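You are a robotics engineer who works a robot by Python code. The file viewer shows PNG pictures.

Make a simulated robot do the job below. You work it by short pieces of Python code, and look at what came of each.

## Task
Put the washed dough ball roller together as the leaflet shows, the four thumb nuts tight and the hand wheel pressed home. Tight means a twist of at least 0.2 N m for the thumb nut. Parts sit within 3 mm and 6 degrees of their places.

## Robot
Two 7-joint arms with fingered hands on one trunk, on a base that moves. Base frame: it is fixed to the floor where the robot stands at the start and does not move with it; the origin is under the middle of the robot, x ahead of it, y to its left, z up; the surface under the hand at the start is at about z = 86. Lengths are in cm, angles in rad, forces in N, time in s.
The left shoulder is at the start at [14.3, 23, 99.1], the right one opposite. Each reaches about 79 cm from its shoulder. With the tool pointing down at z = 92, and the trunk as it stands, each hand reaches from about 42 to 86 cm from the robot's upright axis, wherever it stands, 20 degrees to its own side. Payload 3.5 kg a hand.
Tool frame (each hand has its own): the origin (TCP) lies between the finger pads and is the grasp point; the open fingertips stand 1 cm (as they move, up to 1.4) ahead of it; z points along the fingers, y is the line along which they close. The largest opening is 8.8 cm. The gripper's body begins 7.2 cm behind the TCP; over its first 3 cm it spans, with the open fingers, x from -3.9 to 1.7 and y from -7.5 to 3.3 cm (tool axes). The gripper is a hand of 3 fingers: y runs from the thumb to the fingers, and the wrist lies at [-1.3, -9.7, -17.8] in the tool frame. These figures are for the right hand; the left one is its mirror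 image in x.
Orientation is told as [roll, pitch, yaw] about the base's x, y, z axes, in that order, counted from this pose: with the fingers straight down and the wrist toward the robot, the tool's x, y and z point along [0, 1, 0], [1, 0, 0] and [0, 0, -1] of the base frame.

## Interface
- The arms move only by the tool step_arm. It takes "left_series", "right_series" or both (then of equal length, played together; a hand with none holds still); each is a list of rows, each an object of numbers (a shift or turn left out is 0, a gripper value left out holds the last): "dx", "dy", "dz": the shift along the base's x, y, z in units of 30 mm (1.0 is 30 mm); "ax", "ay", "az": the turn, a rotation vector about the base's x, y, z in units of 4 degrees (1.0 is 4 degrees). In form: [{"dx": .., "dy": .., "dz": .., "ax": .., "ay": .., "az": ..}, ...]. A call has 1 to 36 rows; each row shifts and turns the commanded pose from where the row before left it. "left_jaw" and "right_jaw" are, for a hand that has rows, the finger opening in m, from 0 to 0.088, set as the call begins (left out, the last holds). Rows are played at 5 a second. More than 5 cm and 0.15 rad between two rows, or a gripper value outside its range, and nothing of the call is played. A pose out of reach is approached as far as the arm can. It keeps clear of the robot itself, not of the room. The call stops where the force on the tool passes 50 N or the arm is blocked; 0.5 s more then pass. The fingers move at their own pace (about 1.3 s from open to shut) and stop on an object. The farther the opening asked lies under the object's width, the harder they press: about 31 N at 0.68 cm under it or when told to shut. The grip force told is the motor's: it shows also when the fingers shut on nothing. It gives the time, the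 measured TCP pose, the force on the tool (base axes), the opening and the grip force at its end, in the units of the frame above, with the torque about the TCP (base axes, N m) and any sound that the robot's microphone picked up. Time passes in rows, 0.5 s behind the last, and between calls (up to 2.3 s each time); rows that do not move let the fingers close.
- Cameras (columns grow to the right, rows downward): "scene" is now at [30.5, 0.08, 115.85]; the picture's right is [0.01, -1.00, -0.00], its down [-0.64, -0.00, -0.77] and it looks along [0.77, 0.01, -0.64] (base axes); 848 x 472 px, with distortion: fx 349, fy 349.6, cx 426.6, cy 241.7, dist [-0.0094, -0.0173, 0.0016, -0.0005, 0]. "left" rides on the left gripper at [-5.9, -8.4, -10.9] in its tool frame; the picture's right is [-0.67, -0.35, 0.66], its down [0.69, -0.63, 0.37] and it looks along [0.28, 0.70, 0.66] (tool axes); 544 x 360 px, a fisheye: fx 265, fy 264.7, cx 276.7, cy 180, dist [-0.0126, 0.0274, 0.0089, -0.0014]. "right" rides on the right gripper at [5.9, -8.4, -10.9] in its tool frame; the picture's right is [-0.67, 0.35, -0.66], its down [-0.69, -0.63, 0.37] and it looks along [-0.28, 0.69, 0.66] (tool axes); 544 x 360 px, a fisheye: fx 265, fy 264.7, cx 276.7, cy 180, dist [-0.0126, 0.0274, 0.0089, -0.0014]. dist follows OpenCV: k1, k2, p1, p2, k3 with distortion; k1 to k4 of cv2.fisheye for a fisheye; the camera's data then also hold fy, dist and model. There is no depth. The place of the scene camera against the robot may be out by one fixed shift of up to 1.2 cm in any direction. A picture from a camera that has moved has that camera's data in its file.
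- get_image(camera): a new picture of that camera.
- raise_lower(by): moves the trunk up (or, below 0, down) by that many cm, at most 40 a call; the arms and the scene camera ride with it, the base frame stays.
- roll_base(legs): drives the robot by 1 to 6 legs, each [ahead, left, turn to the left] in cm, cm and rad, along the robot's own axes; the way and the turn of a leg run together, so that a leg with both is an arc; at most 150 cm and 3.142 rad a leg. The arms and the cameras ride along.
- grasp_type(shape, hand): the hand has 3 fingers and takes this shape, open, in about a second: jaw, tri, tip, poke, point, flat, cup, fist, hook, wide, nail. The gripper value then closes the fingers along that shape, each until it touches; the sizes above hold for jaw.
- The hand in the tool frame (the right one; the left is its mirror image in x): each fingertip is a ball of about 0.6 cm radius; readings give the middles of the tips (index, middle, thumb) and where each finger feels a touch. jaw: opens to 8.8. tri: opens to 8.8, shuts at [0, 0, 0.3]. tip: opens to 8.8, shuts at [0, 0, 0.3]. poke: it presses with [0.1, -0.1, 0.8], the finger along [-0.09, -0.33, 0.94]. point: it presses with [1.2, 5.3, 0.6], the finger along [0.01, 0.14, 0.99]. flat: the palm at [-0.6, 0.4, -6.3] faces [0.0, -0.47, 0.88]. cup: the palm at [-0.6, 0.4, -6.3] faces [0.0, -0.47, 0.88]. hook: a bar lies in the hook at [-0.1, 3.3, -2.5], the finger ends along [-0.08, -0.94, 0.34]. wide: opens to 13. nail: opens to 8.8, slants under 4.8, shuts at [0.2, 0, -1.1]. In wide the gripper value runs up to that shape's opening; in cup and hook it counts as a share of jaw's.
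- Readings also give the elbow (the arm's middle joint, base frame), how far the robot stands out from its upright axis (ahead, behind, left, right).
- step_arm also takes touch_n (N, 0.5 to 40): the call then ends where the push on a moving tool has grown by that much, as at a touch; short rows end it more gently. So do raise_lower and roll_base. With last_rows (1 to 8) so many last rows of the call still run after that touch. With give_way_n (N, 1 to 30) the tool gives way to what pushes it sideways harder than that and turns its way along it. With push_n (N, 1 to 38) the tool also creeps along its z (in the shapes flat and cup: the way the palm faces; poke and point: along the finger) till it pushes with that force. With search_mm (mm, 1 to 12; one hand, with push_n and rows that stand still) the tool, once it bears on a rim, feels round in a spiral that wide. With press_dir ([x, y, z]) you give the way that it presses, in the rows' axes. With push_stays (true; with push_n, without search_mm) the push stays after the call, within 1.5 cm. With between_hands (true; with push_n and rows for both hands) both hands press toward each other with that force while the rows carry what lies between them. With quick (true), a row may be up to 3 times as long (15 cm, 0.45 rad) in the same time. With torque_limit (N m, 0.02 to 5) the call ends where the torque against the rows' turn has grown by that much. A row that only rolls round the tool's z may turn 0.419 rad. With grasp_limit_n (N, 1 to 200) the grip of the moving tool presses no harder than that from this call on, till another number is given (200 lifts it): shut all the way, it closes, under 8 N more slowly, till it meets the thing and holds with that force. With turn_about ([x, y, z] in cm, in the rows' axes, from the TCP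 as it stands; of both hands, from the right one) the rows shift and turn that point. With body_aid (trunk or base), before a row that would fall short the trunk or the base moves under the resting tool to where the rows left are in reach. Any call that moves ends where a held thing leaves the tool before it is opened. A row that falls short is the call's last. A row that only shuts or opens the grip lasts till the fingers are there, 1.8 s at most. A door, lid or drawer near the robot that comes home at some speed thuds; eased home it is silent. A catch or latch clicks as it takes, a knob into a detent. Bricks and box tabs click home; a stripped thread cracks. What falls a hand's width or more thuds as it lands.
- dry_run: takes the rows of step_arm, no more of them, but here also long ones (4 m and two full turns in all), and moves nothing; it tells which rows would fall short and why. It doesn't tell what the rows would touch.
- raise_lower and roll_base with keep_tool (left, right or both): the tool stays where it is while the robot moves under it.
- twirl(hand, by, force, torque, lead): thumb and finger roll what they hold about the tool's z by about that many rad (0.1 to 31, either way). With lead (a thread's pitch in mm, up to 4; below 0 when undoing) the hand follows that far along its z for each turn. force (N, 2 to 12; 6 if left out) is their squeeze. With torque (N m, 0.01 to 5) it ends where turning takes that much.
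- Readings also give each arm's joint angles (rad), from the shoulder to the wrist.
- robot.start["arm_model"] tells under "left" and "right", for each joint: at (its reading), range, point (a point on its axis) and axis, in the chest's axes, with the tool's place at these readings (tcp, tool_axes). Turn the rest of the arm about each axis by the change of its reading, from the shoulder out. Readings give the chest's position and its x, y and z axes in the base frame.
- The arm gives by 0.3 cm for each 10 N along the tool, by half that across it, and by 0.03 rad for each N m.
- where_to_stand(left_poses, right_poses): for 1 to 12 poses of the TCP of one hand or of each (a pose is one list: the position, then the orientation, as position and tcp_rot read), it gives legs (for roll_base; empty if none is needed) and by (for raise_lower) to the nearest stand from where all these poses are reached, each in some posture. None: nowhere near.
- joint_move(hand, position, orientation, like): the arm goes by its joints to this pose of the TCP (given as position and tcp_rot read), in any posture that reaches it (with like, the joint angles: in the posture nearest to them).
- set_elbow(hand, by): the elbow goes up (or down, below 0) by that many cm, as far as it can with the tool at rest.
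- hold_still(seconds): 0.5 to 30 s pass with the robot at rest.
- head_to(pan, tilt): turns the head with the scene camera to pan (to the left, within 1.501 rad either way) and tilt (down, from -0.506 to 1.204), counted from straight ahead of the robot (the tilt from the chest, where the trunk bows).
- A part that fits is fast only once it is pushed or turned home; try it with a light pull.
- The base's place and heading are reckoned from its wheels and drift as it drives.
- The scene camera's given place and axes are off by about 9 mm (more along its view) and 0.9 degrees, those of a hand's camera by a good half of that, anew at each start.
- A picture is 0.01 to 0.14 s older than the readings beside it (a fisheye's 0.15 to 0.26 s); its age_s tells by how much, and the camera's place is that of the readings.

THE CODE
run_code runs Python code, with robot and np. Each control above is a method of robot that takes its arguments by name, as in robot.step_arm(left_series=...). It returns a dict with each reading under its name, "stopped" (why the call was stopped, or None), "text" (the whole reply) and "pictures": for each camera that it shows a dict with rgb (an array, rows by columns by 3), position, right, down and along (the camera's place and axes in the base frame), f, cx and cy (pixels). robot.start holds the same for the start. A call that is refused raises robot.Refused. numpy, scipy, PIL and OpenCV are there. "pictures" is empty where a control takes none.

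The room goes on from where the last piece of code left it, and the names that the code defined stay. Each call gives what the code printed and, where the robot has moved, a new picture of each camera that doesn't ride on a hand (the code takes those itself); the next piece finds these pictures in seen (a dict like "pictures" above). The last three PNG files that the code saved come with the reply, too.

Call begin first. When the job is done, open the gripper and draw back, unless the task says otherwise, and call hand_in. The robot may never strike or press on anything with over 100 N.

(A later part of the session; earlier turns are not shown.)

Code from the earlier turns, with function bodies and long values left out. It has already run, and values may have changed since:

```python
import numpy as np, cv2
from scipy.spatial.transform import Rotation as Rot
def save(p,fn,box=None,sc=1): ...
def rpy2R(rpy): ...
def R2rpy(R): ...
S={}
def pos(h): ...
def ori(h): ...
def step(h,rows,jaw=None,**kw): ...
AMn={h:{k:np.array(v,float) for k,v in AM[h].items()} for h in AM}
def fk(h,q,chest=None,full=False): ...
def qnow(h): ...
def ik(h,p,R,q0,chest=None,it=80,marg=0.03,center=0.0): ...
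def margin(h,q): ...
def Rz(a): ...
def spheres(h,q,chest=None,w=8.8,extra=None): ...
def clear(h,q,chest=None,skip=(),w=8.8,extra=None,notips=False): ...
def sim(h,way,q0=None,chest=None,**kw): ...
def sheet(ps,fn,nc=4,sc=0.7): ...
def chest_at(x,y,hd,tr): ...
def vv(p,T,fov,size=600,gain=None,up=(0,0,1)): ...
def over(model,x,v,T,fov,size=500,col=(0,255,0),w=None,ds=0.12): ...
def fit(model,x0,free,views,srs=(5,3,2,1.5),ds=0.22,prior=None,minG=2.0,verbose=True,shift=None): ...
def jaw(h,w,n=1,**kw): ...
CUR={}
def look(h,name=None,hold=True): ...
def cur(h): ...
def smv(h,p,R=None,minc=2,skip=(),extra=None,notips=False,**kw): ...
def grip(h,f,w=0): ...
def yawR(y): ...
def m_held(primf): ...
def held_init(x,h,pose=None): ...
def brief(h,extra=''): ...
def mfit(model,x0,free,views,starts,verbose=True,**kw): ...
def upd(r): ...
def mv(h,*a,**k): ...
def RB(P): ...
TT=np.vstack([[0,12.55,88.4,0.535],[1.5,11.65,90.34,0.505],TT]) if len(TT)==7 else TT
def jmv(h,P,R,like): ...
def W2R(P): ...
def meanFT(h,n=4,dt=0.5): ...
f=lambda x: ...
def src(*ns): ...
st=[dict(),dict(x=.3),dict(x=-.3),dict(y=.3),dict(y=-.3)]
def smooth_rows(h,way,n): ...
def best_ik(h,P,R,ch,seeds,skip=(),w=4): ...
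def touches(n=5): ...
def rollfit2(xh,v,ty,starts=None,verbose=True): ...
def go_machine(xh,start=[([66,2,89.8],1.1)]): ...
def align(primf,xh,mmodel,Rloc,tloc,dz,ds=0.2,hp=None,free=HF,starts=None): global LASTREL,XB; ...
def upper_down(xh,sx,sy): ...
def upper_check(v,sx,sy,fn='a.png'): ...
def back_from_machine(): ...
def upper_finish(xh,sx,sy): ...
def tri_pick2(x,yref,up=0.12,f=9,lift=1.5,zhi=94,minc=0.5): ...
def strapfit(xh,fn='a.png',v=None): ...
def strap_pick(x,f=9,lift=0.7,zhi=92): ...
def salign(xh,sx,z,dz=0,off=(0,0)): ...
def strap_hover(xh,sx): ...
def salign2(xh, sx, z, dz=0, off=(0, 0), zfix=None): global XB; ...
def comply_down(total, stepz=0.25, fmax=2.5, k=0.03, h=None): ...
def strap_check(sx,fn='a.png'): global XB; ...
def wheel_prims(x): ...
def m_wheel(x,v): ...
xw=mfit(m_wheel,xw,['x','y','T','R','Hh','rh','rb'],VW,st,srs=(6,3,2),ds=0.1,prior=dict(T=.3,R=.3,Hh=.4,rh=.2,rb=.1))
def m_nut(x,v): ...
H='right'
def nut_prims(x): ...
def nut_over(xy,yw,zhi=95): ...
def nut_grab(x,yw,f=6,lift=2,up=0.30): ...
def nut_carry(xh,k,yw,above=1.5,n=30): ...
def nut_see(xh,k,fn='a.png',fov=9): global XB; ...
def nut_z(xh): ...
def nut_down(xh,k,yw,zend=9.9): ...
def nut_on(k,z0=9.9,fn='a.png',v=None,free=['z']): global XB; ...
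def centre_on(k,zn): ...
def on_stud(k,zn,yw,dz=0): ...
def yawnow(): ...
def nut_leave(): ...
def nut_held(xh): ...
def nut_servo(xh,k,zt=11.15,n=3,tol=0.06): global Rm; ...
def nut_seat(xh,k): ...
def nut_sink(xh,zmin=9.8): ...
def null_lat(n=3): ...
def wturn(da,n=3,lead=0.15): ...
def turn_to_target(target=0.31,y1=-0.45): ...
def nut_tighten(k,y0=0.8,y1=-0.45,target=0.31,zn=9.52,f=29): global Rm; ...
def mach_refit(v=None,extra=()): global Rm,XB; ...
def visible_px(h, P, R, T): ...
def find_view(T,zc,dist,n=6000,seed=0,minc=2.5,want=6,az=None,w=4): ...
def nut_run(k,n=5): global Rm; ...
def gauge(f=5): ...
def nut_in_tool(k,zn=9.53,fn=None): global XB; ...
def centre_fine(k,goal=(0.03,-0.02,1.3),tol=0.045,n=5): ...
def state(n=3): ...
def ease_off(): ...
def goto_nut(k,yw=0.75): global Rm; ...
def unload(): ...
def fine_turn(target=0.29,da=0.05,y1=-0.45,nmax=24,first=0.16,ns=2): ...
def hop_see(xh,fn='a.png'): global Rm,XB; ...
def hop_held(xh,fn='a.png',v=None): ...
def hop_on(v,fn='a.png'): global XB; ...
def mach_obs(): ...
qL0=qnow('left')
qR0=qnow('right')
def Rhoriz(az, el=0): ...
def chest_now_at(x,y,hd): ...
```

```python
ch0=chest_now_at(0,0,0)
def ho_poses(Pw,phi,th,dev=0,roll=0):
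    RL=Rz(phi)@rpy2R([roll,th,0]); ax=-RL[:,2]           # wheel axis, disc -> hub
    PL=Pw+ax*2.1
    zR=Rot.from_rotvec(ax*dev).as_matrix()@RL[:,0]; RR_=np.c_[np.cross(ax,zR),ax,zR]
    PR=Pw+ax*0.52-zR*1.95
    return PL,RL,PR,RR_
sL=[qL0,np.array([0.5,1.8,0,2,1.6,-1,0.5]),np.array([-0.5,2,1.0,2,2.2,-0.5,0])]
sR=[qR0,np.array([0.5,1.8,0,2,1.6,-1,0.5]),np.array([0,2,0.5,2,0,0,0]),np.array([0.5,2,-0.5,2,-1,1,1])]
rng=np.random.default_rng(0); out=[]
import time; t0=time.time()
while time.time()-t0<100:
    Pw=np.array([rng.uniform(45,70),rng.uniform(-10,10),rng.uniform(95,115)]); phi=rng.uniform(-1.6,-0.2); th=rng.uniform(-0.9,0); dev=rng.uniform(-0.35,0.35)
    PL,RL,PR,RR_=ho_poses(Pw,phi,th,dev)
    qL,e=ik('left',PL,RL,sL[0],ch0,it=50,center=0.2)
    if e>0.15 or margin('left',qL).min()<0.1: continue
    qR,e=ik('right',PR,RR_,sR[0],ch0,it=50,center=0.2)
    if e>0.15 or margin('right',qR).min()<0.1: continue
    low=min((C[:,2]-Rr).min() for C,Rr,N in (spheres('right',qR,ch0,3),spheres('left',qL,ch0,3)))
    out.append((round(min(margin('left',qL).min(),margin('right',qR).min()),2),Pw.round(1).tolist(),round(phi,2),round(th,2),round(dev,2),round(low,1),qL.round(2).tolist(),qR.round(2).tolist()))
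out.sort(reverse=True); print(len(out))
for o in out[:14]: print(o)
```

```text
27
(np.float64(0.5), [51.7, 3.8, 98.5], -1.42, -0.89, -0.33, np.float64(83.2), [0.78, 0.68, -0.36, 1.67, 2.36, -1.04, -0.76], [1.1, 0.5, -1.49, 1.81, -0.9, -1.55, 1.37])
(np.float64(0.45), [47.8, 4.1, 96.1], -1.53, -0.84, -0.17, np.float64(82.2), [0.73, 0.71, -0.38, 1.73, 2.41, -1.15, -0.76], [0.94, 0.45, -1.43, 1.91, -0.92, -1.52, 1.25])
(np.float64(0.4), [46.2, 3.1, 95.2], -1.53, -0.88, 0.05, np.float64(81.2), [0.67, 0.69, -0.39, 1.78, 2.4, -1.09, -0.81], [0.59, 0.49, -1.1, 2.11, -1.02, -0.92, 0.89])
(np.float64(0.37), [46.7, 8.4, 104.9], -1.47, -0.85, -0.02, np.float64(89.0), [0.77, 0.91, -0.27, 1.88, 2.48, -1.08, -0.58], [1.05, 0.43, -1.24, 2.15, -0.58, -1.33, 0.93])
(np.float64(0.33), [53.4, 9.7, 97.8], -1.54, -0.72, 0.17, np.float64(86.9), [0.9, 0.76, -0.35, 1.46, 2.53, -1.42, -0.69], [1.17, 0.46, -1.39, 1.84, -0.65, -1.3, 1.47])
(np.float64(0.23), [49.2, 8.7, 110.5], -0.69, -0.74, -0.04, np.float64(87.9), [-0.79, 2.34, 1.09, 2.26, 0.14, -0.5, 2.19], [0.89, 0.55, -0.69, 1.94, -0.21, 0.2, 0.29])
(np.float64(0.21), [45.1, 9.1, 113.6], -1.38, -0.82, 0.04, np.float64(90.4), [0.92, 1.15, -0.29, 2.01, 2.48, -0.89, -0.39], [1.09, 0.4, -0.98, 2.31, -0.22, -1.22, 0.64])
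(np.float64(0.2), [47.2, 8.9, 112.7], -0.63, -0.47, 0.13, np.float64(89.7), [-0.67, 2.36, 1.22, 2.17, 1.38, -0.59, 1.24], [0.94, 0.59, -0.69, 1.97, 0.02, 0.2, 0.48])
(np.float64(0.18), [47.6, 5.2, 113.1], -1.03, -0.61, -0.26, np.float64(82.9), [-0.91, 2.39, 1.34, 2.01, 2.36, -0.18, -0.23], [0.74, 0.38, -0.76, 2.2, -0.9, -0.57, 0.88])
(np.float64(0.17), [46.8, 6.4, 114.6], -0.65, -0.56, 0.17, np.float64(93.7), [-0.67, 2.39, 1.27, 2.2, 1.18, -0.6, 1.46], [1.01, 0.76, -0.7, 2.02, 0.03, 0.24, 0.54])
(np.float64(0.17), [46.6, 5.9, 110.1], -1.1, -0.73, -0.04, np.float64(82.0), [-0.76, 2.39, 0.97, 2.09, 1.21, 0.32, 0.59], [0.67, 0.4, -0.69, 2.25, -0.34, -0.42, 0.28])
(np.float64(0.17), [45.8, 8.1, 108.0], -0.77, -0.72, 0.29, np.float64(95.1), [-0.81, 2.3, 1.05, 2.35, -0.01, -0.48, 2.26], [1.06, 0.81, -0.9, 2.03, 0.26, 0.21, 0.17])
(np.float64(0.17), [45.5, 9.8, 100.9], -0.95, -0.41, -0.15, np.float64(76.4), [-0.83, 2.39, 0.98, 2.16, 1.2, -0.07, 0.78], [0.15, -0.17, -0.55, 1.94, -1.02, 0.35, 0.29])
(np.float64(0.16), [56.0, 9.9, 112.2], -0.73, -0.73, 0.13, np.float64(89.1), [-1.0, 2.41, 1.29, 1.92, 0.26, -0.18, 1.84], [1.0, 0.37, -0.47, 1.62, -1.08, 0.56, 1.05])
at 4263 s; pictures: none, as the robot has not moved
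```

```python
sN=[np.array([1.3,0.8,-1.2,1.8,1.6,-1.3,1.2]),np.array([0.8,0.7,-0.4,1.7,2.3,-1,-0.5])]
for stand in [(20.37,-30.02,0.866),(16,-35.2,0.866),(12,-39.8,0.866),(15,-30,0.4)]:
    ch=chest_now_at(*stand); o=[]
    for yw in (stand[2]-1.5,stand[2]-1.2,stand[2]-0.9,stand[2]-0.6,stand[2]-0.3):
        q,e,m,c=best_ik('left',np.array([44.4,3.4,88.]),yawR(yw),ch,sN,skip=('table','apron'))
        o.append((round(yw,2),e,m))
    print(stand,o)
out=[]; t0=time.time()
while time.time()-t0<80:
    Pw=np.array([rng.uniform(42,62),rng.uniform(-8,8),rng.uniform(97,112)]); phi=rng.uniform(-1.5,-0.2); th=rng.uniform(-0.8,0); dev=rng.uniform(-0.3,0.3)
    PL,RL,PR,RR_=ho_poses(Pw,phi,th,dev)
    qR,e=ik('right',PR,RR_,np.array([0.9,0.6,-0.8,2.0,-0.3,-0.5,0.6]),ch0,it=40,center=0.2)
    if e>0.15 or margin('right',qR).min()<0.2: continue
    qL,e=ik('left',PL,RL,sN[0],ch0,it=40,center=0.2)
    if e>0.15 or margin('left',qL).min()<0.2: continue
    low=min((C[:,2]-Rr).min() for C,Rr,N in (spheres('right',qR,ch0,3),spheres('left',qL,ch0,3)))
    if low<89: continue
    out.append((round(float(min(margin('left',qL).min(),margin('right',qR).min())),2),Pw.round(1).tolist(),round(phi,2),round(th,2),round(dev,2),round(float(low),1),qL.round(2).tolist(),qR.round(2).tolist()))
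out.sort(reverse=True); print(len(out))
for o in out[:16]: print(o)
```

```text
(20.37, -30.02, 0.866) [(-0.63, 0.0, 0.5), (-0.33, 0.0, 0.39), (-0.03, 0.0, 0.31), (0.27, 0.0, 0.26), (0.57, 0.0, 0.26)]
(16, -35.2, 0.866) [(-0.63, 0.0, 0.79), (-0.33, 0.0, 0.67), (-0.03, 0.0, 0.57), (0.27, 0.0, 0.5), (0.57, 0.0, 0.49)]
(12, -39.8, 0.866) [(-0.63, 0.0, 0.87), (-0.33, 0.0, 0.95), (-0.03, 0.0, 0.83), (0.27, 0.0, 0.76), (0.57, 0.0, 0.73)]
(15, -30, 0.4) [(-1.1, 0.0, 0.43), (-0.8, 0.0, 0.32), (-0.5, 0.0, 0.21), (-0.2, 0.0, 0.12), (0.1, 0.0, 0.06)]
123
(1.01, [57.7, 0.9, 111.0], -0.27, -0.01, 0.13, 92.9, [1.91, 0.71, -1.12, 1.45, 1.82, -1.72, 1.43], [1.07, 0.61, -0.67, 1.3, -0.12, 1.0, 0.89])
(0.98, [61.6, -3.0, 111.3], -0.21, -0.29, -0.15, 92.7, [1.86, 0.63, -1.11, 1.49, 1.41, -1.6, 1.56], [1.06, 0.58, -0.54, 1.17, -0.31, 1.13, 0.65])
(0.96, [61.9, -6.6, 107.7], -0.66, -0.44, 0.03, 89.2, [1.61, 0.64, -0.96, 1.56, 1.2, -1.12, 1.0], [0.87, 0.63, -0.42, 1.4, -0.4, 0.89, 0.55])
(0.96, [61.7, -1.6, 106.5], -0.58, -0.13, 0.29, 92.0, [1.72, 0.65, -1.0, 1.38, 1.6, -1.4, 0.94], [1.05, 0.56, -0.63, 1.11, -0.27, 1.13, 0.73])
(0.94, [61.7, 5.5, 111.6], -0.97, -0.56, 0.29, 94.0, [1.4, 0.93, -0.69, 1.57, 1.84, -0.94, 0.14], [1.12, 0.6, -0.67, 1.52, -0.26, 0.35, 0.67])
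(0.94, [59.1, 0.5, 109.4], -0.35, -0.06, -0.01, 89.2, [1.84, 0.71, -1.08, 1.47, 1.71, -1.61, 1.31], [0.93, 0.54, -0.53, 1.42, -0.19, 0.78, 0.82])
(0.94, [58.8, -7.1, 105.2], -0.41, -0.15, 0.16, 91.2, [1.79, 0.54, -1.11, 1.46, 1.47, -1.5, 1.38], [0.95, 0.67, -0.6, 1.19, -0.3, 1.27, 0.72])
(0.92, [61.0, -7.1, 108.4], -0.44, -0.17, 0.05, 91.1, [1.83, 0.52, -1.07, 1.33, 1.5, -1.47, 1.23], [0.94, 0.67, -0.51, 1.28, -0.26, 1.05, 0.74])
(0.91, [60.5, -7.1, 105.8], -0.57, -0.12, 0.17, 89.3, [1.77, 0.51, -1.04, 1.31, 1.56, -1.41, 1.04], [0.87, 0.64, -0.49, 1.31, -0.27, 1.01, 0.75])
(0.9, [58.0, -6.3, 104.3], -0.39, -0.24, 0.23, 91.9, [1.73, 0.59, -1.12, 1.62, 1.33, -1.49, 1.51], [1.02, 0.67, -0.68, 1.09, -0.38, 1.45, 0.63])
(0.89, [61.6, 2.1, 106.4], -0.51, -0.21, 0.18, 91.6, [1.65, 0.78, -0.99, 1.56, 1.49, -1.35, 1.05], [1.07, 0.48, -0.62, 1.11, -0.31, 1.07, 0.65])
(0.89, [59.1, -6.8, 111.3], -0.4, -0.05, 0.05, 91.4, [1.94, 0.49, -1.08, 1.22, 1.73, -1.63, 1.26], [0.91, 0.72, -0.5, 1.44, -0.13, 0.88, 0.89])
(0.86, [61.4, -5.4, 107.1], -0.43, -0.45, -0.07, 90.2, [1.65, 0.65, -1.05, 1.66, 1.07, -1.33, 1.42], [0.94, 0.59, -0.47, 1.23, -0.44, 1.15, 0.47])
(0.85, [60.0, -5.8, 104.5], -0.95, -0.64, 0.24, 90.0, [1.36, 0.73, -0.88, 1.66, 1.24, -0.68, 0.5], [0.82, 0.75, -0.52, 1.6, -0.42, 0.64, 0.55])
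(0.84, [59.0, -1.8, 108.1], -0.51, -0.29, 0.25, 93.4, [1.69, 0.75, -1.02, 1.67, 1.4, -1.38, 1.25], [1.06, 0.65, -0.67, 1.23, -0.3, 1.15, 0.68])
(0.83, [56.2, 3.6, 105.7], -0.3, -0.02, 0.21, 90.7, [1.77, 0.83, -1.12, 1.68, 1.71, -1.63, 1.46], [1.03, 0.51, -0.72, 1.21, -0.21, 1.13, 0.79])
at 4263 s; pictures: none, as the robot has not moved
```

```python
hd=S['robot x, y, heading'][2]
Pt=RB([45,42,112]); Rt_=yawR(hd+0.2); print(Pt)
q1,e=ik('left',Pt,Rt_,[1.6,1.6,-1.4,2,1.6,-1.2,1.3],it=80,center=0.2); print(q1.round(2),e,margin('left',q1).min())
qa=qnow('left')
for t in np.linspace(0,1,9):
    q=qa*(1-t)+q1*t; p,R,pts,ax=fk('left',q,None,True); print(round(t,2),W2R(p).round(0) if False else p.round(0),pts[3].round(0),clear('left',q,w=4))
```

```text
[ 17.53  31.47 112.  ]
[ 1.66  1.96 -1.16  2.    2.02 -1.48  1.14] 2.052567378107576e-14 0.5085679856770167
0.0 [  3.  18. 102.] [-25.  -8. 116.] (36.4, 'table', 'tip')
0.12 [ 10.  19. 100.] [-24.  -1. 111.] (29.6, 'table', 'tip')
0.25 [16. 19. 99.] [-21.   5. 109.] (23.5, 'table', 'tip')
0.38 [21. 19. 99.] [-17.  10. 109.] (19.5, 'table', 'tip')
0.5 [ 24.  20. 100.] [-13.  13. 112.] (17.7, 'table', 'tip')
0.62 [ 25.  22. 102.] [-11.  15. 116.] (18.2, 'table', 'tip')
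0.75 [ 24.  25. 105.] [-11.  15. 120.] (21.0, 'table', 'tip')
0.88 [ 22.  29. 109.] [-11.  13. 122.] (25.6, 'table', 'tip')
1.0 [ 18.  31. 112.] [-13.  11. 124.] (30.9, 'table', 'tip')
at 4263 s; pictures: none, as the robot has not moved
```

```python
jmv('left',Pt,Rt_,q1)
H='left'; upd(robot.grasp_type(shape='tip',hand=H)); jaw(H,3.8,n=4); CUR.pop(H,None)
YL=hd-0.9
smv(H,[42,12,106],yawR(YL+0.3),sp=2.5,quiet=True); smv(H,[44.4,3.4,97],yawR(YL),sp=2,quiet=True); print(qnow(H))
v1=look(H); xw=mfit(m_wheel,xw,['x','y'],[v1],st+[dict(x=.7),dict(x=-.7),dict(y=.7),dict(y=-.7)],srs=(6,3,2,1.5))
smv(H,[xw['x'],xw['y'],91.5],yawR(YL),sp=1,quiet=True); v=look(H); xw=mfit(m_wheel,xw,['x','y'],[v],st,srs=(4,2,1.5))
sheet([over(m_wheel,xw,q,[xw['x'],xw['y'],87.3],9,600) for q in (v1,v)]+[vv(q,[xw['x'],xw['y'],87.3],9,600,gain=3.5) for q in (v1,v)],'a.png',2,0.85)
```

```text
l p [17.57, 31.4, 112.03] r [0.0, 0.0, 1.071] F [-0.6, -0.4, -0.1] T [-0.04, 0.01, -0.01] w 3.36 g 0.0 
[ 1.32  1.99 -0.82  2.01  2.05 -1.46  1.14]
[ 1.36  0.94 -0.97  2.26  1.58 -1.48  1.14]
{'x': 44.364, 'y': 3.31} med 0.45 n 144 in 0.65
{'x': 44.354, 'y': 3.188} med 0.41 n 159 in 0.70
at 4278 s; pictures: scene, a.png
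```

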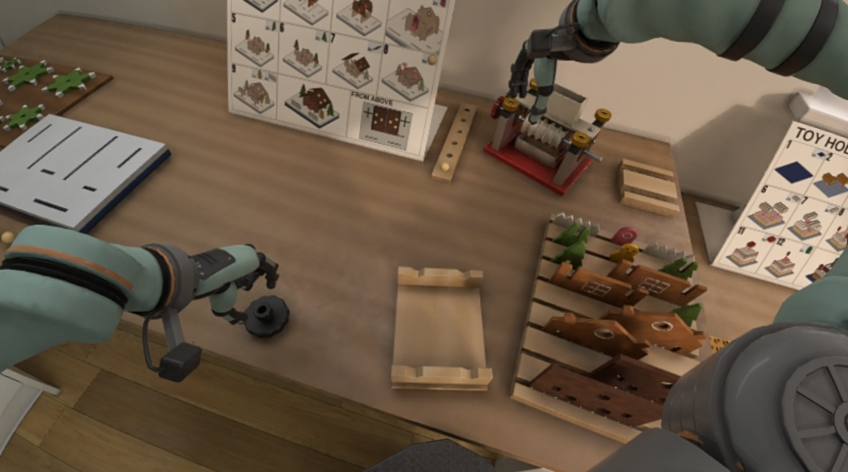

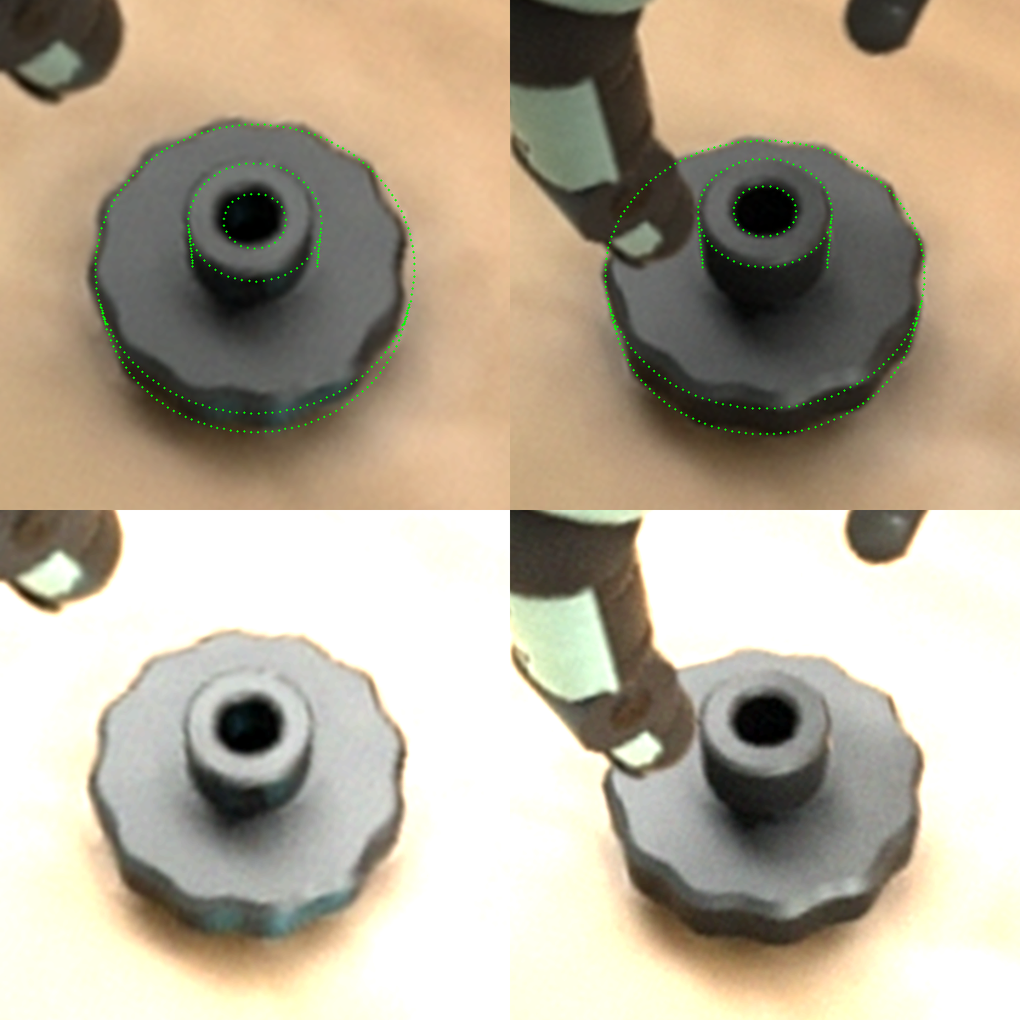

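```python
x2=fit(m_wheel,xw,['x','y','T','R','Hh','rh','rb'],[v1,v],srs=(3,2,1.5),ds=0.12)
xw=mfit(m_wheel,dict(xw,T=1.15,R=2.78,Hh=x2['Hh'],rh=x2['rh'],rb=x2['rb']),['x','y'],[v],st,srs=(3,2,1.5),ds=0.12)
R=yawR(YL); P=np.array([xw['x'],xw['y'],88.5])+R@[0.0,0.05,0]
mv(H,P+[0,0,1.6],R,sp=0.5,quiet=True); r=mv(H,P,R,sp=0.25,touch_n=2.5,quiet=True); assert not r['stopped']
r=mv(H,P-[0,0,0.9],R,sp=0.08,touch_n=1.5,quiet=True); zt=pos(H)[2]; print('touch z',zt,'-> disc thickness ~',round(zt-87.03,2),bool(r['stopped']))
CUR.pop(H,None); mv(H,[P[0],P[1],zt+0.1],R,sp=0.2,quiet=True)
v=look(H); save(over(m_wheel,xw,v,[xw['x'],xw['y'],87.3],9,600),'a.png')
```

```text
{'x': 44.359, 'y': 3.244, 'T': 1.018, 'R': 2.851, 'Hh': 2.594, 'rh': 1.096, 'rb': 0.545} med 0.35 n 562 in 0.71 maxshift 0.05
{'x': 44.329, 'y': 3.179} med 0.45 n 286 in 0.62
 l p [44.22, 3.24, 88.5] r [0.0, 0.0, -0.037] F [0.0, 0.5, 2.2] T [0.01, -0.04, 0.0] w 3.85 g 0.0 STOP: stopped in row 3 (left hand): the force on the tool changed by as much as was asked
touch z 88.5 -> disc thickness ~ 1.47 True
at 4283 s; pictures: scene, a.png
```

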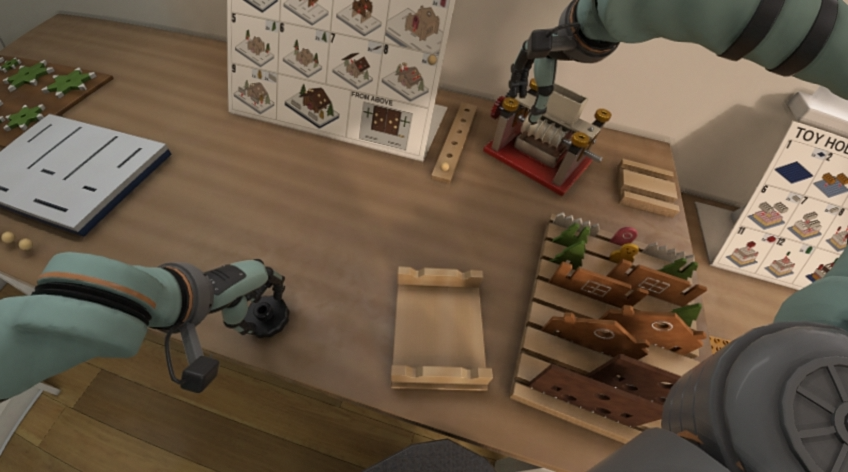

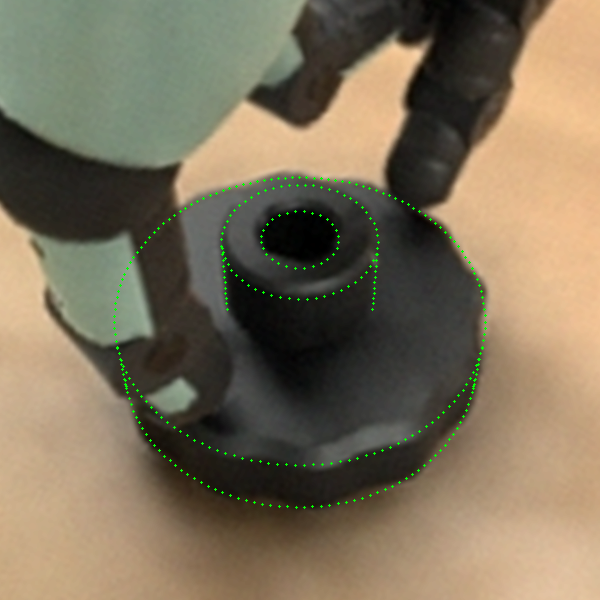

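```python
v3=v
x2=mfit(m_wheel,dict(xw,T=1.3,Hh=2.75),['x','y','T','R','Hh','rh','rb'],[v1,v3],[dict(),dict(T=.1,Hh=.1)],srs=(3,2,1.5),ds=0.12); print(x2['_sd'])
xw=dict(x2,T=1.3,Hh=max(2.7,x2['Hh']))
mv(H,d=[0,0,-0.08],sp=0.1,quiet=True)
xh=held_init(xw,H); grip(H,7); print(S.get(H+'_touch'))
mv(H,d=[0,0,1.5],sp=0.3,quiet=True)
WF=['tx','ty','tz','a','b']
def wheel_held(xh,fn='a.png',prior=None,starts=None):
    v=look(H); xh=mfit(m_held(wheel_prims),xh,WF,[v],starts or [dict(),dict(ty=-.15),dict(ty=.15),dict(tx=.15),dict(tx=-.15),dict(tz=.2)],srs=(4,2,1.5),ds=0.12,prior=prior or dict(tz=0.15,ty=.15,a=.1,b=.1))
    if fn: save(over(m_held(wheel_prims),xh,v,v['tcp']+v['Rt']@[0,0,1.2],9,600),fn)
    return xh,v
print({k:round(xh[k],2) for k in WF}); xh,v=wheel_held(xh); print(meanFT(H,4),S.get(H+'_touch'))
```

```text
{'x': 44.348, 'y': 3.258, 'T': 1.09, 'R': 2.846, 'Hh': 2.636, 'rh': 1.101, 'rb': 0.534} med 0.39 n 500 in 0.68
{'x': 0.044, 'y': 0.041, 'T': 0.048, 'R': 0.015, 'Hh': 0.042, 'rh': 0.012, 'rb': 0.016}
 l p [44.5, 3.03, 88.51] r [-0.001, 0.004, -0.029] F [0.6, -0.4, -0.7] T [0.03, -0.03, 0.0] w 1.71 g 7.2 
   tips [[-0.01, 1.44, 0.34], [0.62, -0.2, -4.97], [0.01, -1.5, 0.14]]
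[[0.16, 1.1, 0.36], None, [0.11, -1.09, 0.18]]
{'tx': np.float64(0.19), 'ty': np.float64(-0.12), 'tz': np.float64(2.44), 'a': 0.0, 'b': 0.0}
{'tx': 0.241, 'ty': 0.012, 'tz': 2.63, 'a': 0.019, 'b': -0.02} med 0.35 n 189 in 0.69
(array([-0.05, -0.16, -0.66]), array([ 0.01,  0.01, -0.01])) [[0.16, 0.98, 0.26], None, [0.13, -0.93, 0.23]]
at 4290 s; pictures: scene, a.png
```

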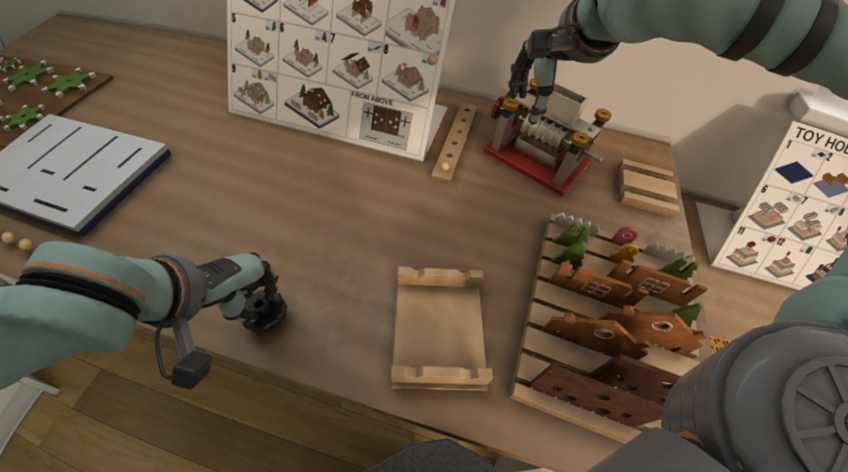

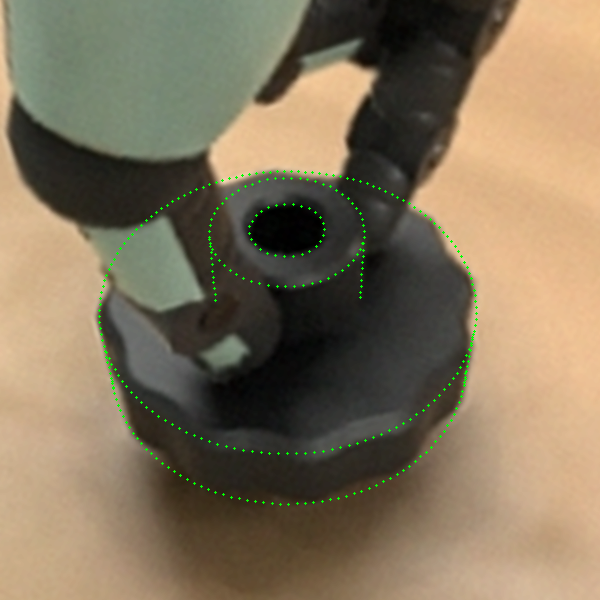

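```python
r=mv(H,d=[0,0,-1.7],sp=0.12,touch_n=1.5,quiet=True); print(pos(H),bool(r['stopped'])); jaw(H,3.8,n=4); CUR.pop(H,None)
mv(H,d=[0,0,3.2],sp=0.6,quiet=True); upd(robot.grasp_type(shape='tri',hand=H)); jaw(H,7.4,n=4); CUR.pop(H,None); print(S[H+'_fingertips'])
v=look(H); xw=mfit(m_wheel,dict(xw,T=1.3,Hh=2.68,R=2.8),['x','y'],[v],st,srs=(4,2,1.5),ds=0.12)
R=yawR(YL); P=np.array([xw['x'],xw['y'],87.45])+R@[0.0,0.0,0]
mv(H,P+[0,0,2.0],R,sp=0.5,quiet=True); r=mv(H,P,R,sp=0.25,touch_n=2.5,quiet=True); assert not r['stopped']
r=mv(H,P-[0,0,0.8],R,sp=0.08,touch_n=1.5,quiet=True); zt=pos(H)[2]; print('touch z',zt,bool(r['stopped']),S[H+'_fingertips'],S.get(H+'_touch'))
CUR.pop(H,None); v=look(H); xw=mfit(m_wheel,xw,['x','y'],[v],st,srs=(4,2,1.5),ds=0.12); print('wheel in tool',((np.array([xw['x'],xw['y'],86.03])-v['tcp'])@v['Rt']).round(2)); save(over(m_wheel,xw,v,[xw['x'],xw['y'],87.3],11,600),'a.png')
```

```text
l p [44.49, 3.11, 88.61] r [-0.001, 0.004, -0.029] F [-0.2, -0.5, -0.5] T [0.03, -0.01, 0.02] w 1.73 g 7.3 STOP: stopped in row 15 (left hand): the force on the tool changed by as much as was asked
[44.49  3.11 88.61] True
[[-0.66, 4.35, 0.41], [0.78, 4.37, 0.28], [0.03, -4.42, 0.1]]
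{'x': 44.484, 'y': 3.28} med 0.39 n 285 in 0.69
 l p [44.48, 3.35, 87.02] r [0.003, -0.005, -0.03] F [0.9, -0.1, 0.8] T [-0.03, 0.0, 0.02] w 7.34 g 0.0 STOP: stopped in row 9 (left hand): the force on the tool changed by as much as was asked
touch z 87.02 True [[-0.66, 4.35, 0.41], [0.78, 4.37, 0.28], [0.03, -4.42, 0.1]] [None, [1.09, 4.45, 1.0], None]
{'x': 44.409, 'y': 3.312} med 0.37 n 220 in 0.74
wheel in tool [ 0.03 -0.04  0.9 ]
at 4306 s; pictures: scene, a.png
```

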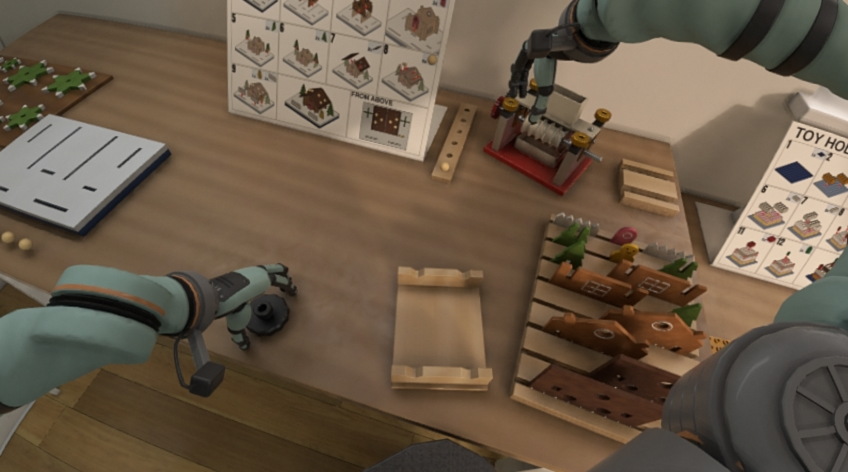

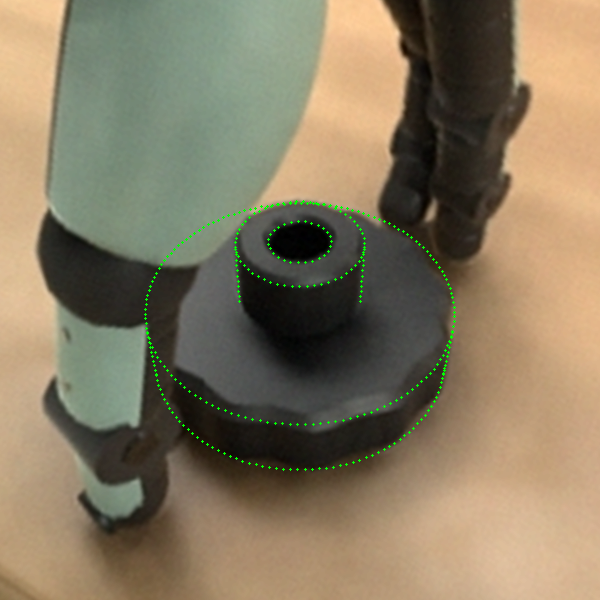

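```python
p0,R0_=cur(H); mv(H,p0+[0,0,0.0],R0_@Rot.from_rotvec([-0.022,0,0]).as_matrix(),sp=0.1,quiet=True); mv(H,d=[0,0,-0.03],sp=0.1,quiet=True); print(meanFT(H,2)[0])
xh=held_init(xw,H); grip(H,8); print(meanFT(H,2)[0],touches(3))
mv(H,d=[0,0,1.5],sp=0.3,quiet=True)
print({k:round(xh[k],2) for k in WF}); xh,v=wheel_held(xh); print(meanFT(H,4),touches(3))
```

```text
[ 0.03 -0.14  0.68]
 l p [44.39, 3.29, 87.01] r [0.003, -0.02, -0.038] F [-2.0, 0.3, 2.5] T [0.01, 0.14, -0.01] w 5.01 g 7.8 
   tips [[-0.78, 2.79, 0.33], [0.72, 2.8, 0.34], [0.03, -3.51, 0.28]]
[-0.76  0.15  2.76] [[-0.62  2.39  0.3 ]
 [ 0.71  2.44  0.3 ]
 [-0.11 -3.3   0.49]]
{'tx': np.float64(0.03), 'ty': np.float64(-0.06), 'tz': np.float64(0.86), 'a': 0.0, 'b': 0.0}
{'tx': -0.053, 'ty': -0.267, 'tz': 0.973, 'a': -0.016, 'b': -0.017} med 0.32 n 159 in 0.81
(array([ 0.05,  0.1 , -0.65]), array([-0.01, -0.  , -0.01])) [[-0.48  2.56  0.37]
 [ 0.6   2.58  0.35]
 [-0.09 -3.    0.25]]
at 4319 s; pictures: scene, a.png
```

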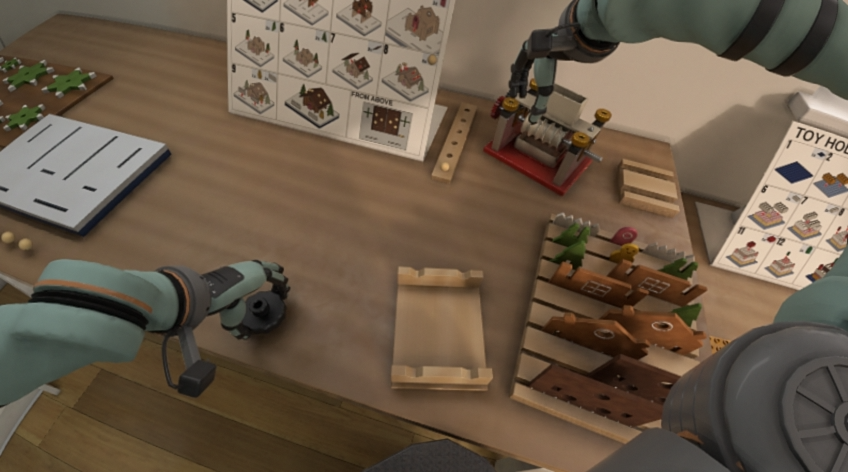

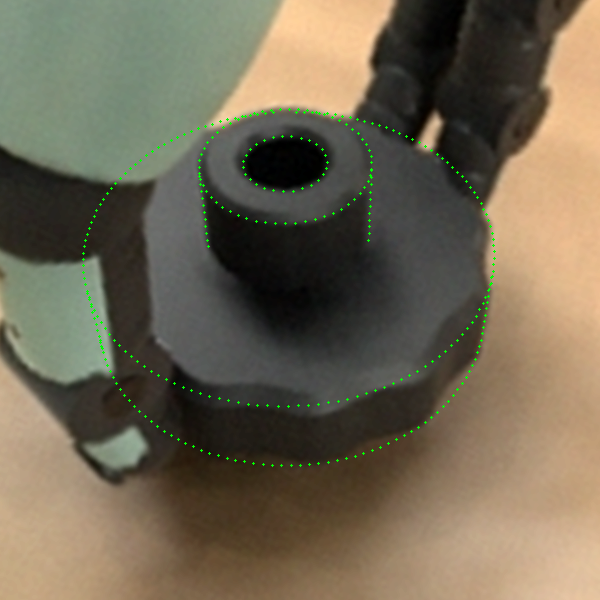

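```python
xhL=xh; qL=qnow('left'); out=[]; t0=time.time(); hd=S['robot x, y, heading'][2]
def ho2(Pw,yawL,dev,dip=0):
    RL=yawR(yawL); PL=Pw-RL@np.array([xhL['tx'],xhL['ty'],xhL['tz']])
    RR_=Rhoriz(yawL+np.pi/2+dev,dip); PR=Pw+np.array([0,0,0.68])-RR_[:,2]*2.0
    return PL,RL,PR,RR_
while time.time()-t0<60:
    Pw=RB([rng.uniform(42,58),rng.uniform(-4,6),rng.uniform(94,106)]); yl=hd+rng.uniform(-1.0,-0.3); dev=rng.uniform(-0.25,0.25)
    PL,RL,PR,RR_=ho2(Pw,yl,dev)
    qR,e=ik('right',PR,RR_,np.array([0.9,0.6,-0.6,1.6,-0.3,0.7,0.7]),it=40,center=0.2)
    if e>0.15 or margin('right',qR).min()<0.3: continue
    c=clear('right',qR,w=3)
    if c[0]<2.5: continue
    qa,_=ik('right',PR-RR_[:,2]*5,RR_,qR,it=30)
    c2=clear('right',qa,w=3)
    if c2[0]<2 or margin('right',qa).min()<0.2: continue
    ql,e=ik('left',PL,RL,qL,it=40,center=0.2)
    if e>0.15 or margin('left',ql).min()<0.2: continue
    out.append((round(float(np.linalg.norm(PL-pos('left'))),1),Pw.round(1).tolist(),round(yl,2),round(dev,2),c,c2,qR.round(2).tolist()))
out.sort(); print(len(out))
for o in out[:10]: print(o)
```

```text
0
at 4319 s; pictures: none, as the robot has not moved
```

```python
for Pr,yl,dev in [([57,0,107],-0.4,0.2),([57,0,111],-0.3,0.13),([52,2,106],-0.4,0.2),([48,3,104],-0.4,0.2),([48,3,104],-0.7,0.2),([45,3,108],-0.4,0.2),([50,3,112],-0.4,0.2)]:
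    PL,RL,PR,RR_=ho2(RB(Pr),hd+yl,dev)
    for seed in ([0.9,0.6,-0.6,1.6,-0.3,0.7,0.7],[1.5,1.2,-1.0,1.8,0.5,0.8,1.0]):
        qR,e=ik('right',PR,RR_,np.array(seed),it=60,center=0.2); print(Pr,yl,round(e,2),margin('right',qR).min().round(2),clear('right',qR,w=3),qR.round(2),fk('right',qR,None,True)[2][3].round(0))
```

```text
[57, 0, 107] -0.4 0.0 0.99 (-6.3, 'rack', 'fore') [ 0.94  0.59 -0.63  1.37 -0.16  0.97  0.84] [ 67. -30.  96.]
[57, 0, 107] -0.4 0.0 1.14 (-0.9, 'rack', 'fore') [ 1.12  0.75 -0.99  1.37  0.3   1.07  0.5 ] [ 70. -30. 101.]
[57, 0, 111] -0.3 0.0 1.03 (-4.4, 'rack', 'fore') [ 1.01  0.63 -0.62  1.4  -0.13  0.92  0.92] [ 68. -29.  98.]
[57, 0, 111] -0.3 0.0 1.11 (1.2, 'rack', 'fore') [ 1.18  0.79 -0.98  1.41  0.33  1.02  0.58] [ 71. -30. 103.]
[52, 2, 106] -0.4 0.0 0.92 (-9.0, 'rack', 'fore') [ 0.82  0.59 -0.62  1.59 -0.14  0.81  0.82] [ 66. -32.  93.]
[52, 2, 106] -0.4 0.0 0.91 (-3.1, 'rack', 'fore') [ 1.01  0.77 -0.97  1.6   0.37  0.93  0.4 ] [ 70. -32.  99.]
[48, 3, 104] -0.4 0.0 0.79 (-11.2, 'rack', 'fore') [ 0.71  0.57 -0.63  1.73 -0.15  0.75  0.78] [ 64. -35.  91.]
[48, 3, 104] -0.4 0.0 0.78 (-5.2, 'rack', 'fore') [ 0.91  0.77 -0.96  1.74  0.39  0.87  0.31] [ 69. -34.  97.]
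[48, 3, 104] -0.7 0.0 0.58 (-11.1, 'rack', 'upper') [ 0.52  0.44 -0.52  1.93 -0.14  0.39  0.65] [ 59. -37.  87.]
[48, 3, 104] -0.7 0.0 0.57 (-11.1, 'rack', 'fore') [ 0.66  0.64 -0.74  1.94  0.61  0.5  -0.03] [ 65. -37.  91.]
[45, 3, 108] -0.4 0.0 0.59 (-10.9, 'rack', 'fore') [ 0.69  0.61 -0.59  1.92 -0.1   0.56  0.86] [ 65. -36.  91.]
[45, 3, 108] -0.4 0.0 0.58 (-4.5, 'rack', 'fore') [ 0.89  0.83 -0.89  1.93  0.52  0.7   0.29] [ 70. -36.  98.]
[50, 3, 112] -0.4 0.0 0.74 (-7.6, 'rack', 'fore') [ 0.86  0.62 -0.58  1.77 -0.07  0.58  0.94] [ 67. -32.  95.]
[50, 3, 112] -0.4 0.0 0.73 (-1.2, 'rack', 'fore') [ 1.05  0.82 -0.89  1.78  0.53  0.72  0.41] [ 70. -33. 101.]
at 4319 s; pictures: none, as the robot has not moved
```

```python
def ho3(Pw,yawL,rho,dev):
    RL=yawR(yawL)@Rot.from_rotvec([0,-rho,0]).as_matrix(); PL=Pw-RL@np.array([xhL['tx'],xhL['ty'],xhL['tz']]); ax=-RL[:,2]
    zR=Rot.from_rotvec(ax*dev).as_matrix()@RL[:,0]; RR_=np.c_[np.cross(ax,zR),ax,zR]
    return PL,RL,Pw+ax*0.68-zR*2.0,RR_
print(ho3(np.zeros(3),0,0.7,0)[3].round(2))
out=[]; t0=time.time(); qR0=qnow('right')
while time.time()-t0<70:
    Pw=RB([rng.uniform(44,60),rng.uniform(-4,6),rng.uniform(93,104)]); yl=hd+rng.uniform(-1.0,-0.1); dev=rng.uniform(-0.25,0.25); rho=rng.uniform(0.5,1.0)
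    PL,RL,PR,RR_=ho3(Pw,yl,rho,dev)
    qR,e=ik('right',PR,RR_,np.array([1.1,0.7,-0.8,1.7,1.0,0.0,0.5]),it=40,center=0.2)
    if e>0.15 or margin('right',qR).min()<0.3: continue
    c=clear('right',qR,w=3)
    if c[0]<3: continue
    ql,e=ik('left',PL,RL,qL,it=40,center=0.2)
    if e>0.15 or margin('left',ql).min()<0.25: continue
    cl=clear('left',ql,w=5)
    if cl[0]<3: continue
    out.append((round(float(np.linalg.norm(PL-pos('left'))),1),Pw.round(1).tolist(),round(yl,2),round(rho,2),round(dev,2),c,cl,qR.round(2).tolist(),fk('right',qR,None,True)[2][3].round(0).tolist(),ql.round(2).tolist()))
out.sort(); print(len(out))
for o in out[:10]: print(o)
```

```text
[[-1.   -0.    0.  ]
 [ 0.    0.64  0.76]
 [-0.    0.76 -0.64]]
570
(8.2, [46.7, 8.6, 93.0], 0.69, 0.89, -0.13, (5.0, 'rack', 'fore'), (7.0, 'table', 'tip'), [1.31, 0.94, -1.31, 1.99, 0.87, -0.11, 0.43], [72.0, -32.0, 108.0], [0.78, 0.99, -0.69, 2.12, 1.26, -0.84, 1.49])
(8.4, [49.6, 7.0, 93.1], 0.75, 0.94, -0.25, (5.6, 'rollers', 'cam'), (7.0, 'table', 'tip'), [1.36, 1.05, -1.37, 2.04, 0.83, -0.09, 0.4], [73.0, -34.0, 110.0], [0.77, 0.85, -0.68, 2.11, 1.1, -0.91, 1.66])
(8.7, [49.0, 7.6, 93.6], 0.76, 0.79, -0.14, (4.9, 'rollers', 'cam'), (7.6, 'table', 'tip'), [1.4, 1.03, -1.47, 1.93, 0.67, 0.24, 0.48], [73.0, -33.0, 111.0], [0.87, 0.9, -0.72, 2.15, 1.13, -1.08, 1.75])
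(8.9, [47.2, 7.6, 94.6], 0.54, 0.81, 0.23, (7.7, 'rollers', 'cam'), (8.6, 'table', 'tip'), [1.55, 0.99, -1.63, 1.87, 0.65, 0.38, 0.75], [72.0, -30.0, 114.0], [0.92, 1.01, -0.74, 2.07, 1.49, -0.89, 1.31])
(9.2, [50.0, 5.0, 94.7], 0.62, 0.72, 0.17, (5.6, 'rollers', 'cam'), (8.8, 'table', 'tip'), [1.45, 1.09, -1.58, 1.87, 0.49, 0.55, 0.7], [73.0, -34.0, 112.0], [1.01, 0.87, -0.79, 2.12, 1.27, -1.12, 1.64])
(9.4, [46.1, 7.3, 95.8], 0.45, 0.82, 0.23, (7.3, 'rack', 'fore'), (9.8, 'table', 'tip'), [1.42, 1.01, -1.43, 1.99, 0.93, 0.12, 0.58], [73.0, -32.0, 111.0], [0.95, 1.05, -0.75, 2.06, 1.67, -0.87, 1.14])
(9.4, [49.0, 6.0, 95.4], 0.59, 0.73, 0.02, (5.0, 'rack', 'fore'), (9.4, 'table', 'tip'), [1.28, 1.09, -1.35, 2.02, 0.79, 0.19, 0.46], [73.0, -36.0, 109.0], [1.0, 0.93, -0.77, 2.11, 1.35, -1.06, 1.55])
(9.4, [49.6, 3.4, 95.6], 0.6, 0.68, 0.09, (4.6, 'rack', 'fore'), (9.7, 'table', 'tip'), [1.3, 1.16, -1.42, 2.03, 0.65, 0.39, 0.53], [74.0, -37.0, 110.0], [1.05, 0.87, -0.8, 2.17, 1.28, -1.2, 1.71])
(9.5, [46.8, 7.4, 95.8], 0.64, 0.91, -0.06, (8.2, 'rack', 'fore'), (9.7, 'table', 'tip'), [1.42, 1.02, -1.36, 2.05, 0.96, -0.11, 0.49], [73.0, -32.0, 111.0], [0.84, 1.01, -0.68, 2.14, 1.36, -0.85, 1.48])
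(9.5, [50.0, 3.2, 95.7], 0.74, 0.8, 0.24, (8.0, 'rollers', 'cam'), (9.7, 'table', 'tip'), [1.62, 1.08, -1.74, 1.79, 0.24, 0.78, 0.93], [73.0, -32.0, 116.0], [0.94, 0.82, -0.75, 2.22, 1.11, -1.23, 1.9])
at 4319 s; pictures: none, as the robot has not moved
```

```python
HO=(np.array([52,8,94.5]),0.6,0.85,0.1)
PL,RL,PR,RR_=ho3(*HO); Ppre=PR-RR_[:,2]*8
H='right'; print(S[H+'_shape']); jaw(H,3.2,n=3)
way=[(np.array([68,-8,106.]),yawR(1.0)),(Ppre+[4,-2,4],RR_),(Ppre,RR_),(PR,RR_)]
res,q=sim(H,way,w=3.2); print(res,q.round(2)); print(R2rpy(RR_).round(2))
res,q=sim('left',[(pos('left')+[2,1,4],ori('left')),(PL,RL)],w=5); print(res,q.round(2))
```

```text
tri
[((12.2, 'rack', 'upper'), np.float64(0.0), np.float64(0.31)), ((5.4, 'rack', 'fore'), np.float64(0.0), np.float64(0.25)), ((3.3, 'rack', 'fore'), np.float64(0.0), np.float64(0.3)), ((-0.4, 'rack', 'fore'), np.float64(0.0), np.float64(0.47))] [ 1.03  0.89 -0.87  1.79  2.3  -0.57 -0.74]
[ 0.1  -0.72  2.17]
[((3.8, 'table', 'tip'), np.float64(0.0), np.float64(0.3)), ((5.9, 'table', 'tip'), np.float64(0.0), np.float64(0.37))] [ 0.97  0.85 -0.75  1.94  1.39 -0.93  1.39]
at 4321 s; pictures: scene
```

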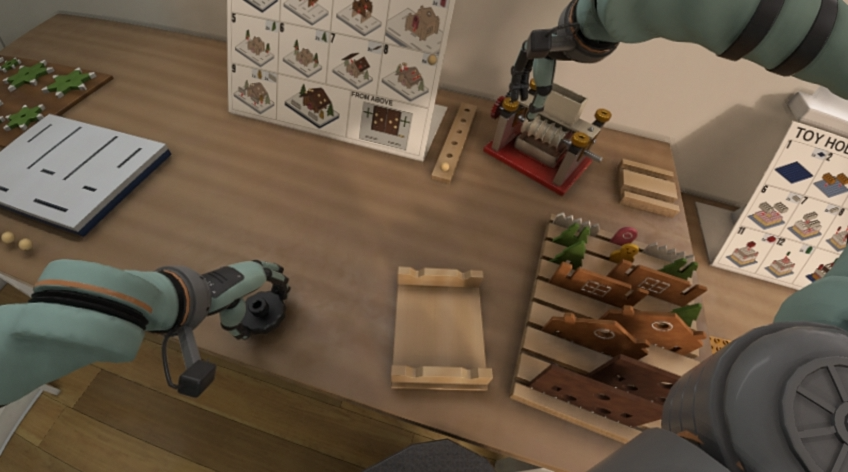

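```python
def rep(h='right',w=3.2): print(pos(h),qnow(h),S[h+'_elbow'],clear(h,qnow(h),w=w))
smv(H,*way[0],sp=2.5,quiet=True); rep()
r=upd(robot.set_elbow(hand=H,by=2)); CUR.pop(H,None); rep()
Rmid=Rot.from_rotvec(Rot.from_matrix(RR_@yawR(1.0).T).as_rotvec()*0.5).as_matrix()@yawR(1.0)
smv(H,(way[0][0]+way[1][0])/2,Rmid,sp=2,quiet=True,minc=3); rep()
smv(H,*way[1],sp=2,quiet=True,minc=3); rep()
print(sim(H,way[2:],w=3.2))
```

```text
[ 67.94  -7.75 106.12] [ 1.71  1.51 -1.19  2.21  1.8  -1.49  1.48] [72.15, -44.13, 122.39] (12.3, 'rack', 'upper')
[ 67.92  -7.73 106.16] [ 1.89  1.53 -1.39  2.21  1.79 -1.4   1.46] [71.14, -44.64, 124.03] (12.4, 'rack', 'upper')
[ 64.12  -3.47 106.16] [ 1.61  1.61 -1.28  2.18  1.81 -0.57  0.52] [71.33, -47.05, 121.11] (11.9, 'rack', 'upper')
[ 60.33   1.31 106.23] [ 1.02  1.16 -0.62  1.84  2.6  -0.85 -0.65] [73.2, -40.86, 107.4] (5.1, 'rack', 'fore')
([((2.9, 'rack', 'fore'), np.float64(0.0), np.float64(0.32)), ((-0.8, 'rack', 'fore'), np.float64(0.0), np.float64(0.49))], array([ 1.02,  0.89, -0.85,  1.8 ,  2.27, -0.58, -0.71]))
at 4329 s; pictures: scene
```

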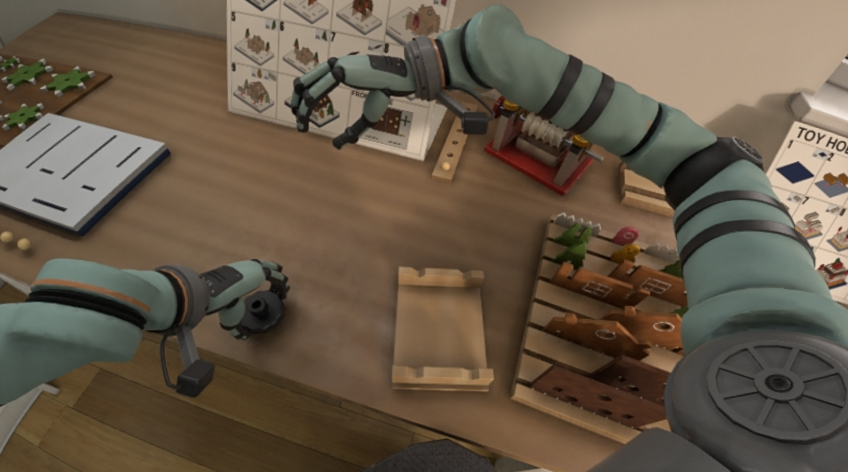

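```python
Pn,Rn=cur(H)
q1,e=ik(H,Pn,Rn,[1.7,1.3,-1.7,1.9,0.5,0.5,0.9],it=60); print(q1.round(2),e,margin(H,q1).min())
qa=qnow(H)
for t in np.linspace(0,1,7):
    q=qa*(1-t)+q1*t; p,R,pts,ax=fk(H,q,None,True); print(round(t,2),p.round(0),pts[3].round(0),clear(H,q,w=3.2))
print(sim(H,way[2:],q0=q1,w=3.2))
```

```text
[ 1.92  1.35 -1.89  1.84  0.27  0.72  1.08] 0.00016051280439789717 0.6747322925815369
0.0 [ 60.   1. 107.] [ 73. -41. 107.] (5.1, 'rack', 'fore')
0.17 [ 63.   5. 105.] [ 74. -40. 110.] (7.8, 'rack', 'upper')
0.33 [ 65.   8. 105.] [ 74. -39. 113.] (10.1, 'rack', 'upper')
0.5 [ 66.   9. 107.] [ 74. -38. 116.] (11.0, 'rack', 'upper')
0.67 [ 65.   9. 109.] [ 73. -38. 118.] (11.8, 'rack', 'upper')
0.83 [ 62.   6. 109.] [ 73. -38. 121.] (12.4, 'rack', 'upper')
1.0 [ 60.   2. 106.] [ 72. -39. 123.] (12.7, 'rack', 'upper')
([((12.4, 'rack', 'upper'), np.float64(0.0), np.float64(0.62)), ((7.5, 'rollers', 'cam'), np.float64(0.0), np.float64(0.64))], array([ 1.6 ,  1.05, -1.68,  1.81,  0.52,  0.42,  0.82]))
at 4329 s; pictures: none, as the robot has not moved
```

```python
jmv(H,Pn,Rn,q1); rep()
H='left'; p0,R0_=cur(H)
rows,Pe,Re=smooth_rows(H,[(p0+[0.5,0.3,2.5],R0_),(PL,RL)],36); r=step(H,rows); CUR[H]=(Pe,Re); brief(H); upd(robot.hold_still(seconds=0.5))
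xhL,v=wheel_held(xhL); print(touches(3))
```

```text
r p [60.16, 1.56, 106.41] r [0.104, -0.724, 2.17] F [0.1, 0.4, 0.3] T [0.04, -0.04, 0.04] w 3.15 g 0.2 
[ 1.9   1.36 -1.86  1.86  0.26  0.71  1.1 ]
[ 60.16   1.56 106.41] [ 1.9   1.36 -1.86  1.86  0.26  0.71  1.1 ] [72.24, -39.84, 122.99] (12.7, 'rack', 'upper')
 l p [51.71, 8.69, 95.19] r [-0.849, 0.004, 0.605] F [0.0, -0.2, 0.0] T [-0.01, -0.01, 0.0] w 4.78 g 7.3 
{'tx': 0.038, 'ty': -0.228, 'tz': 0.966, 'a': -0.018, 'b': -0.013} med 0.30 n 185 in 0.80
[[-0.58  2.49  0.42]
 [ 0.67  2.52  0.3 ]
 [-0.05 -3.    0.21]]
at 4342 s; pictures: scene, a.png
```

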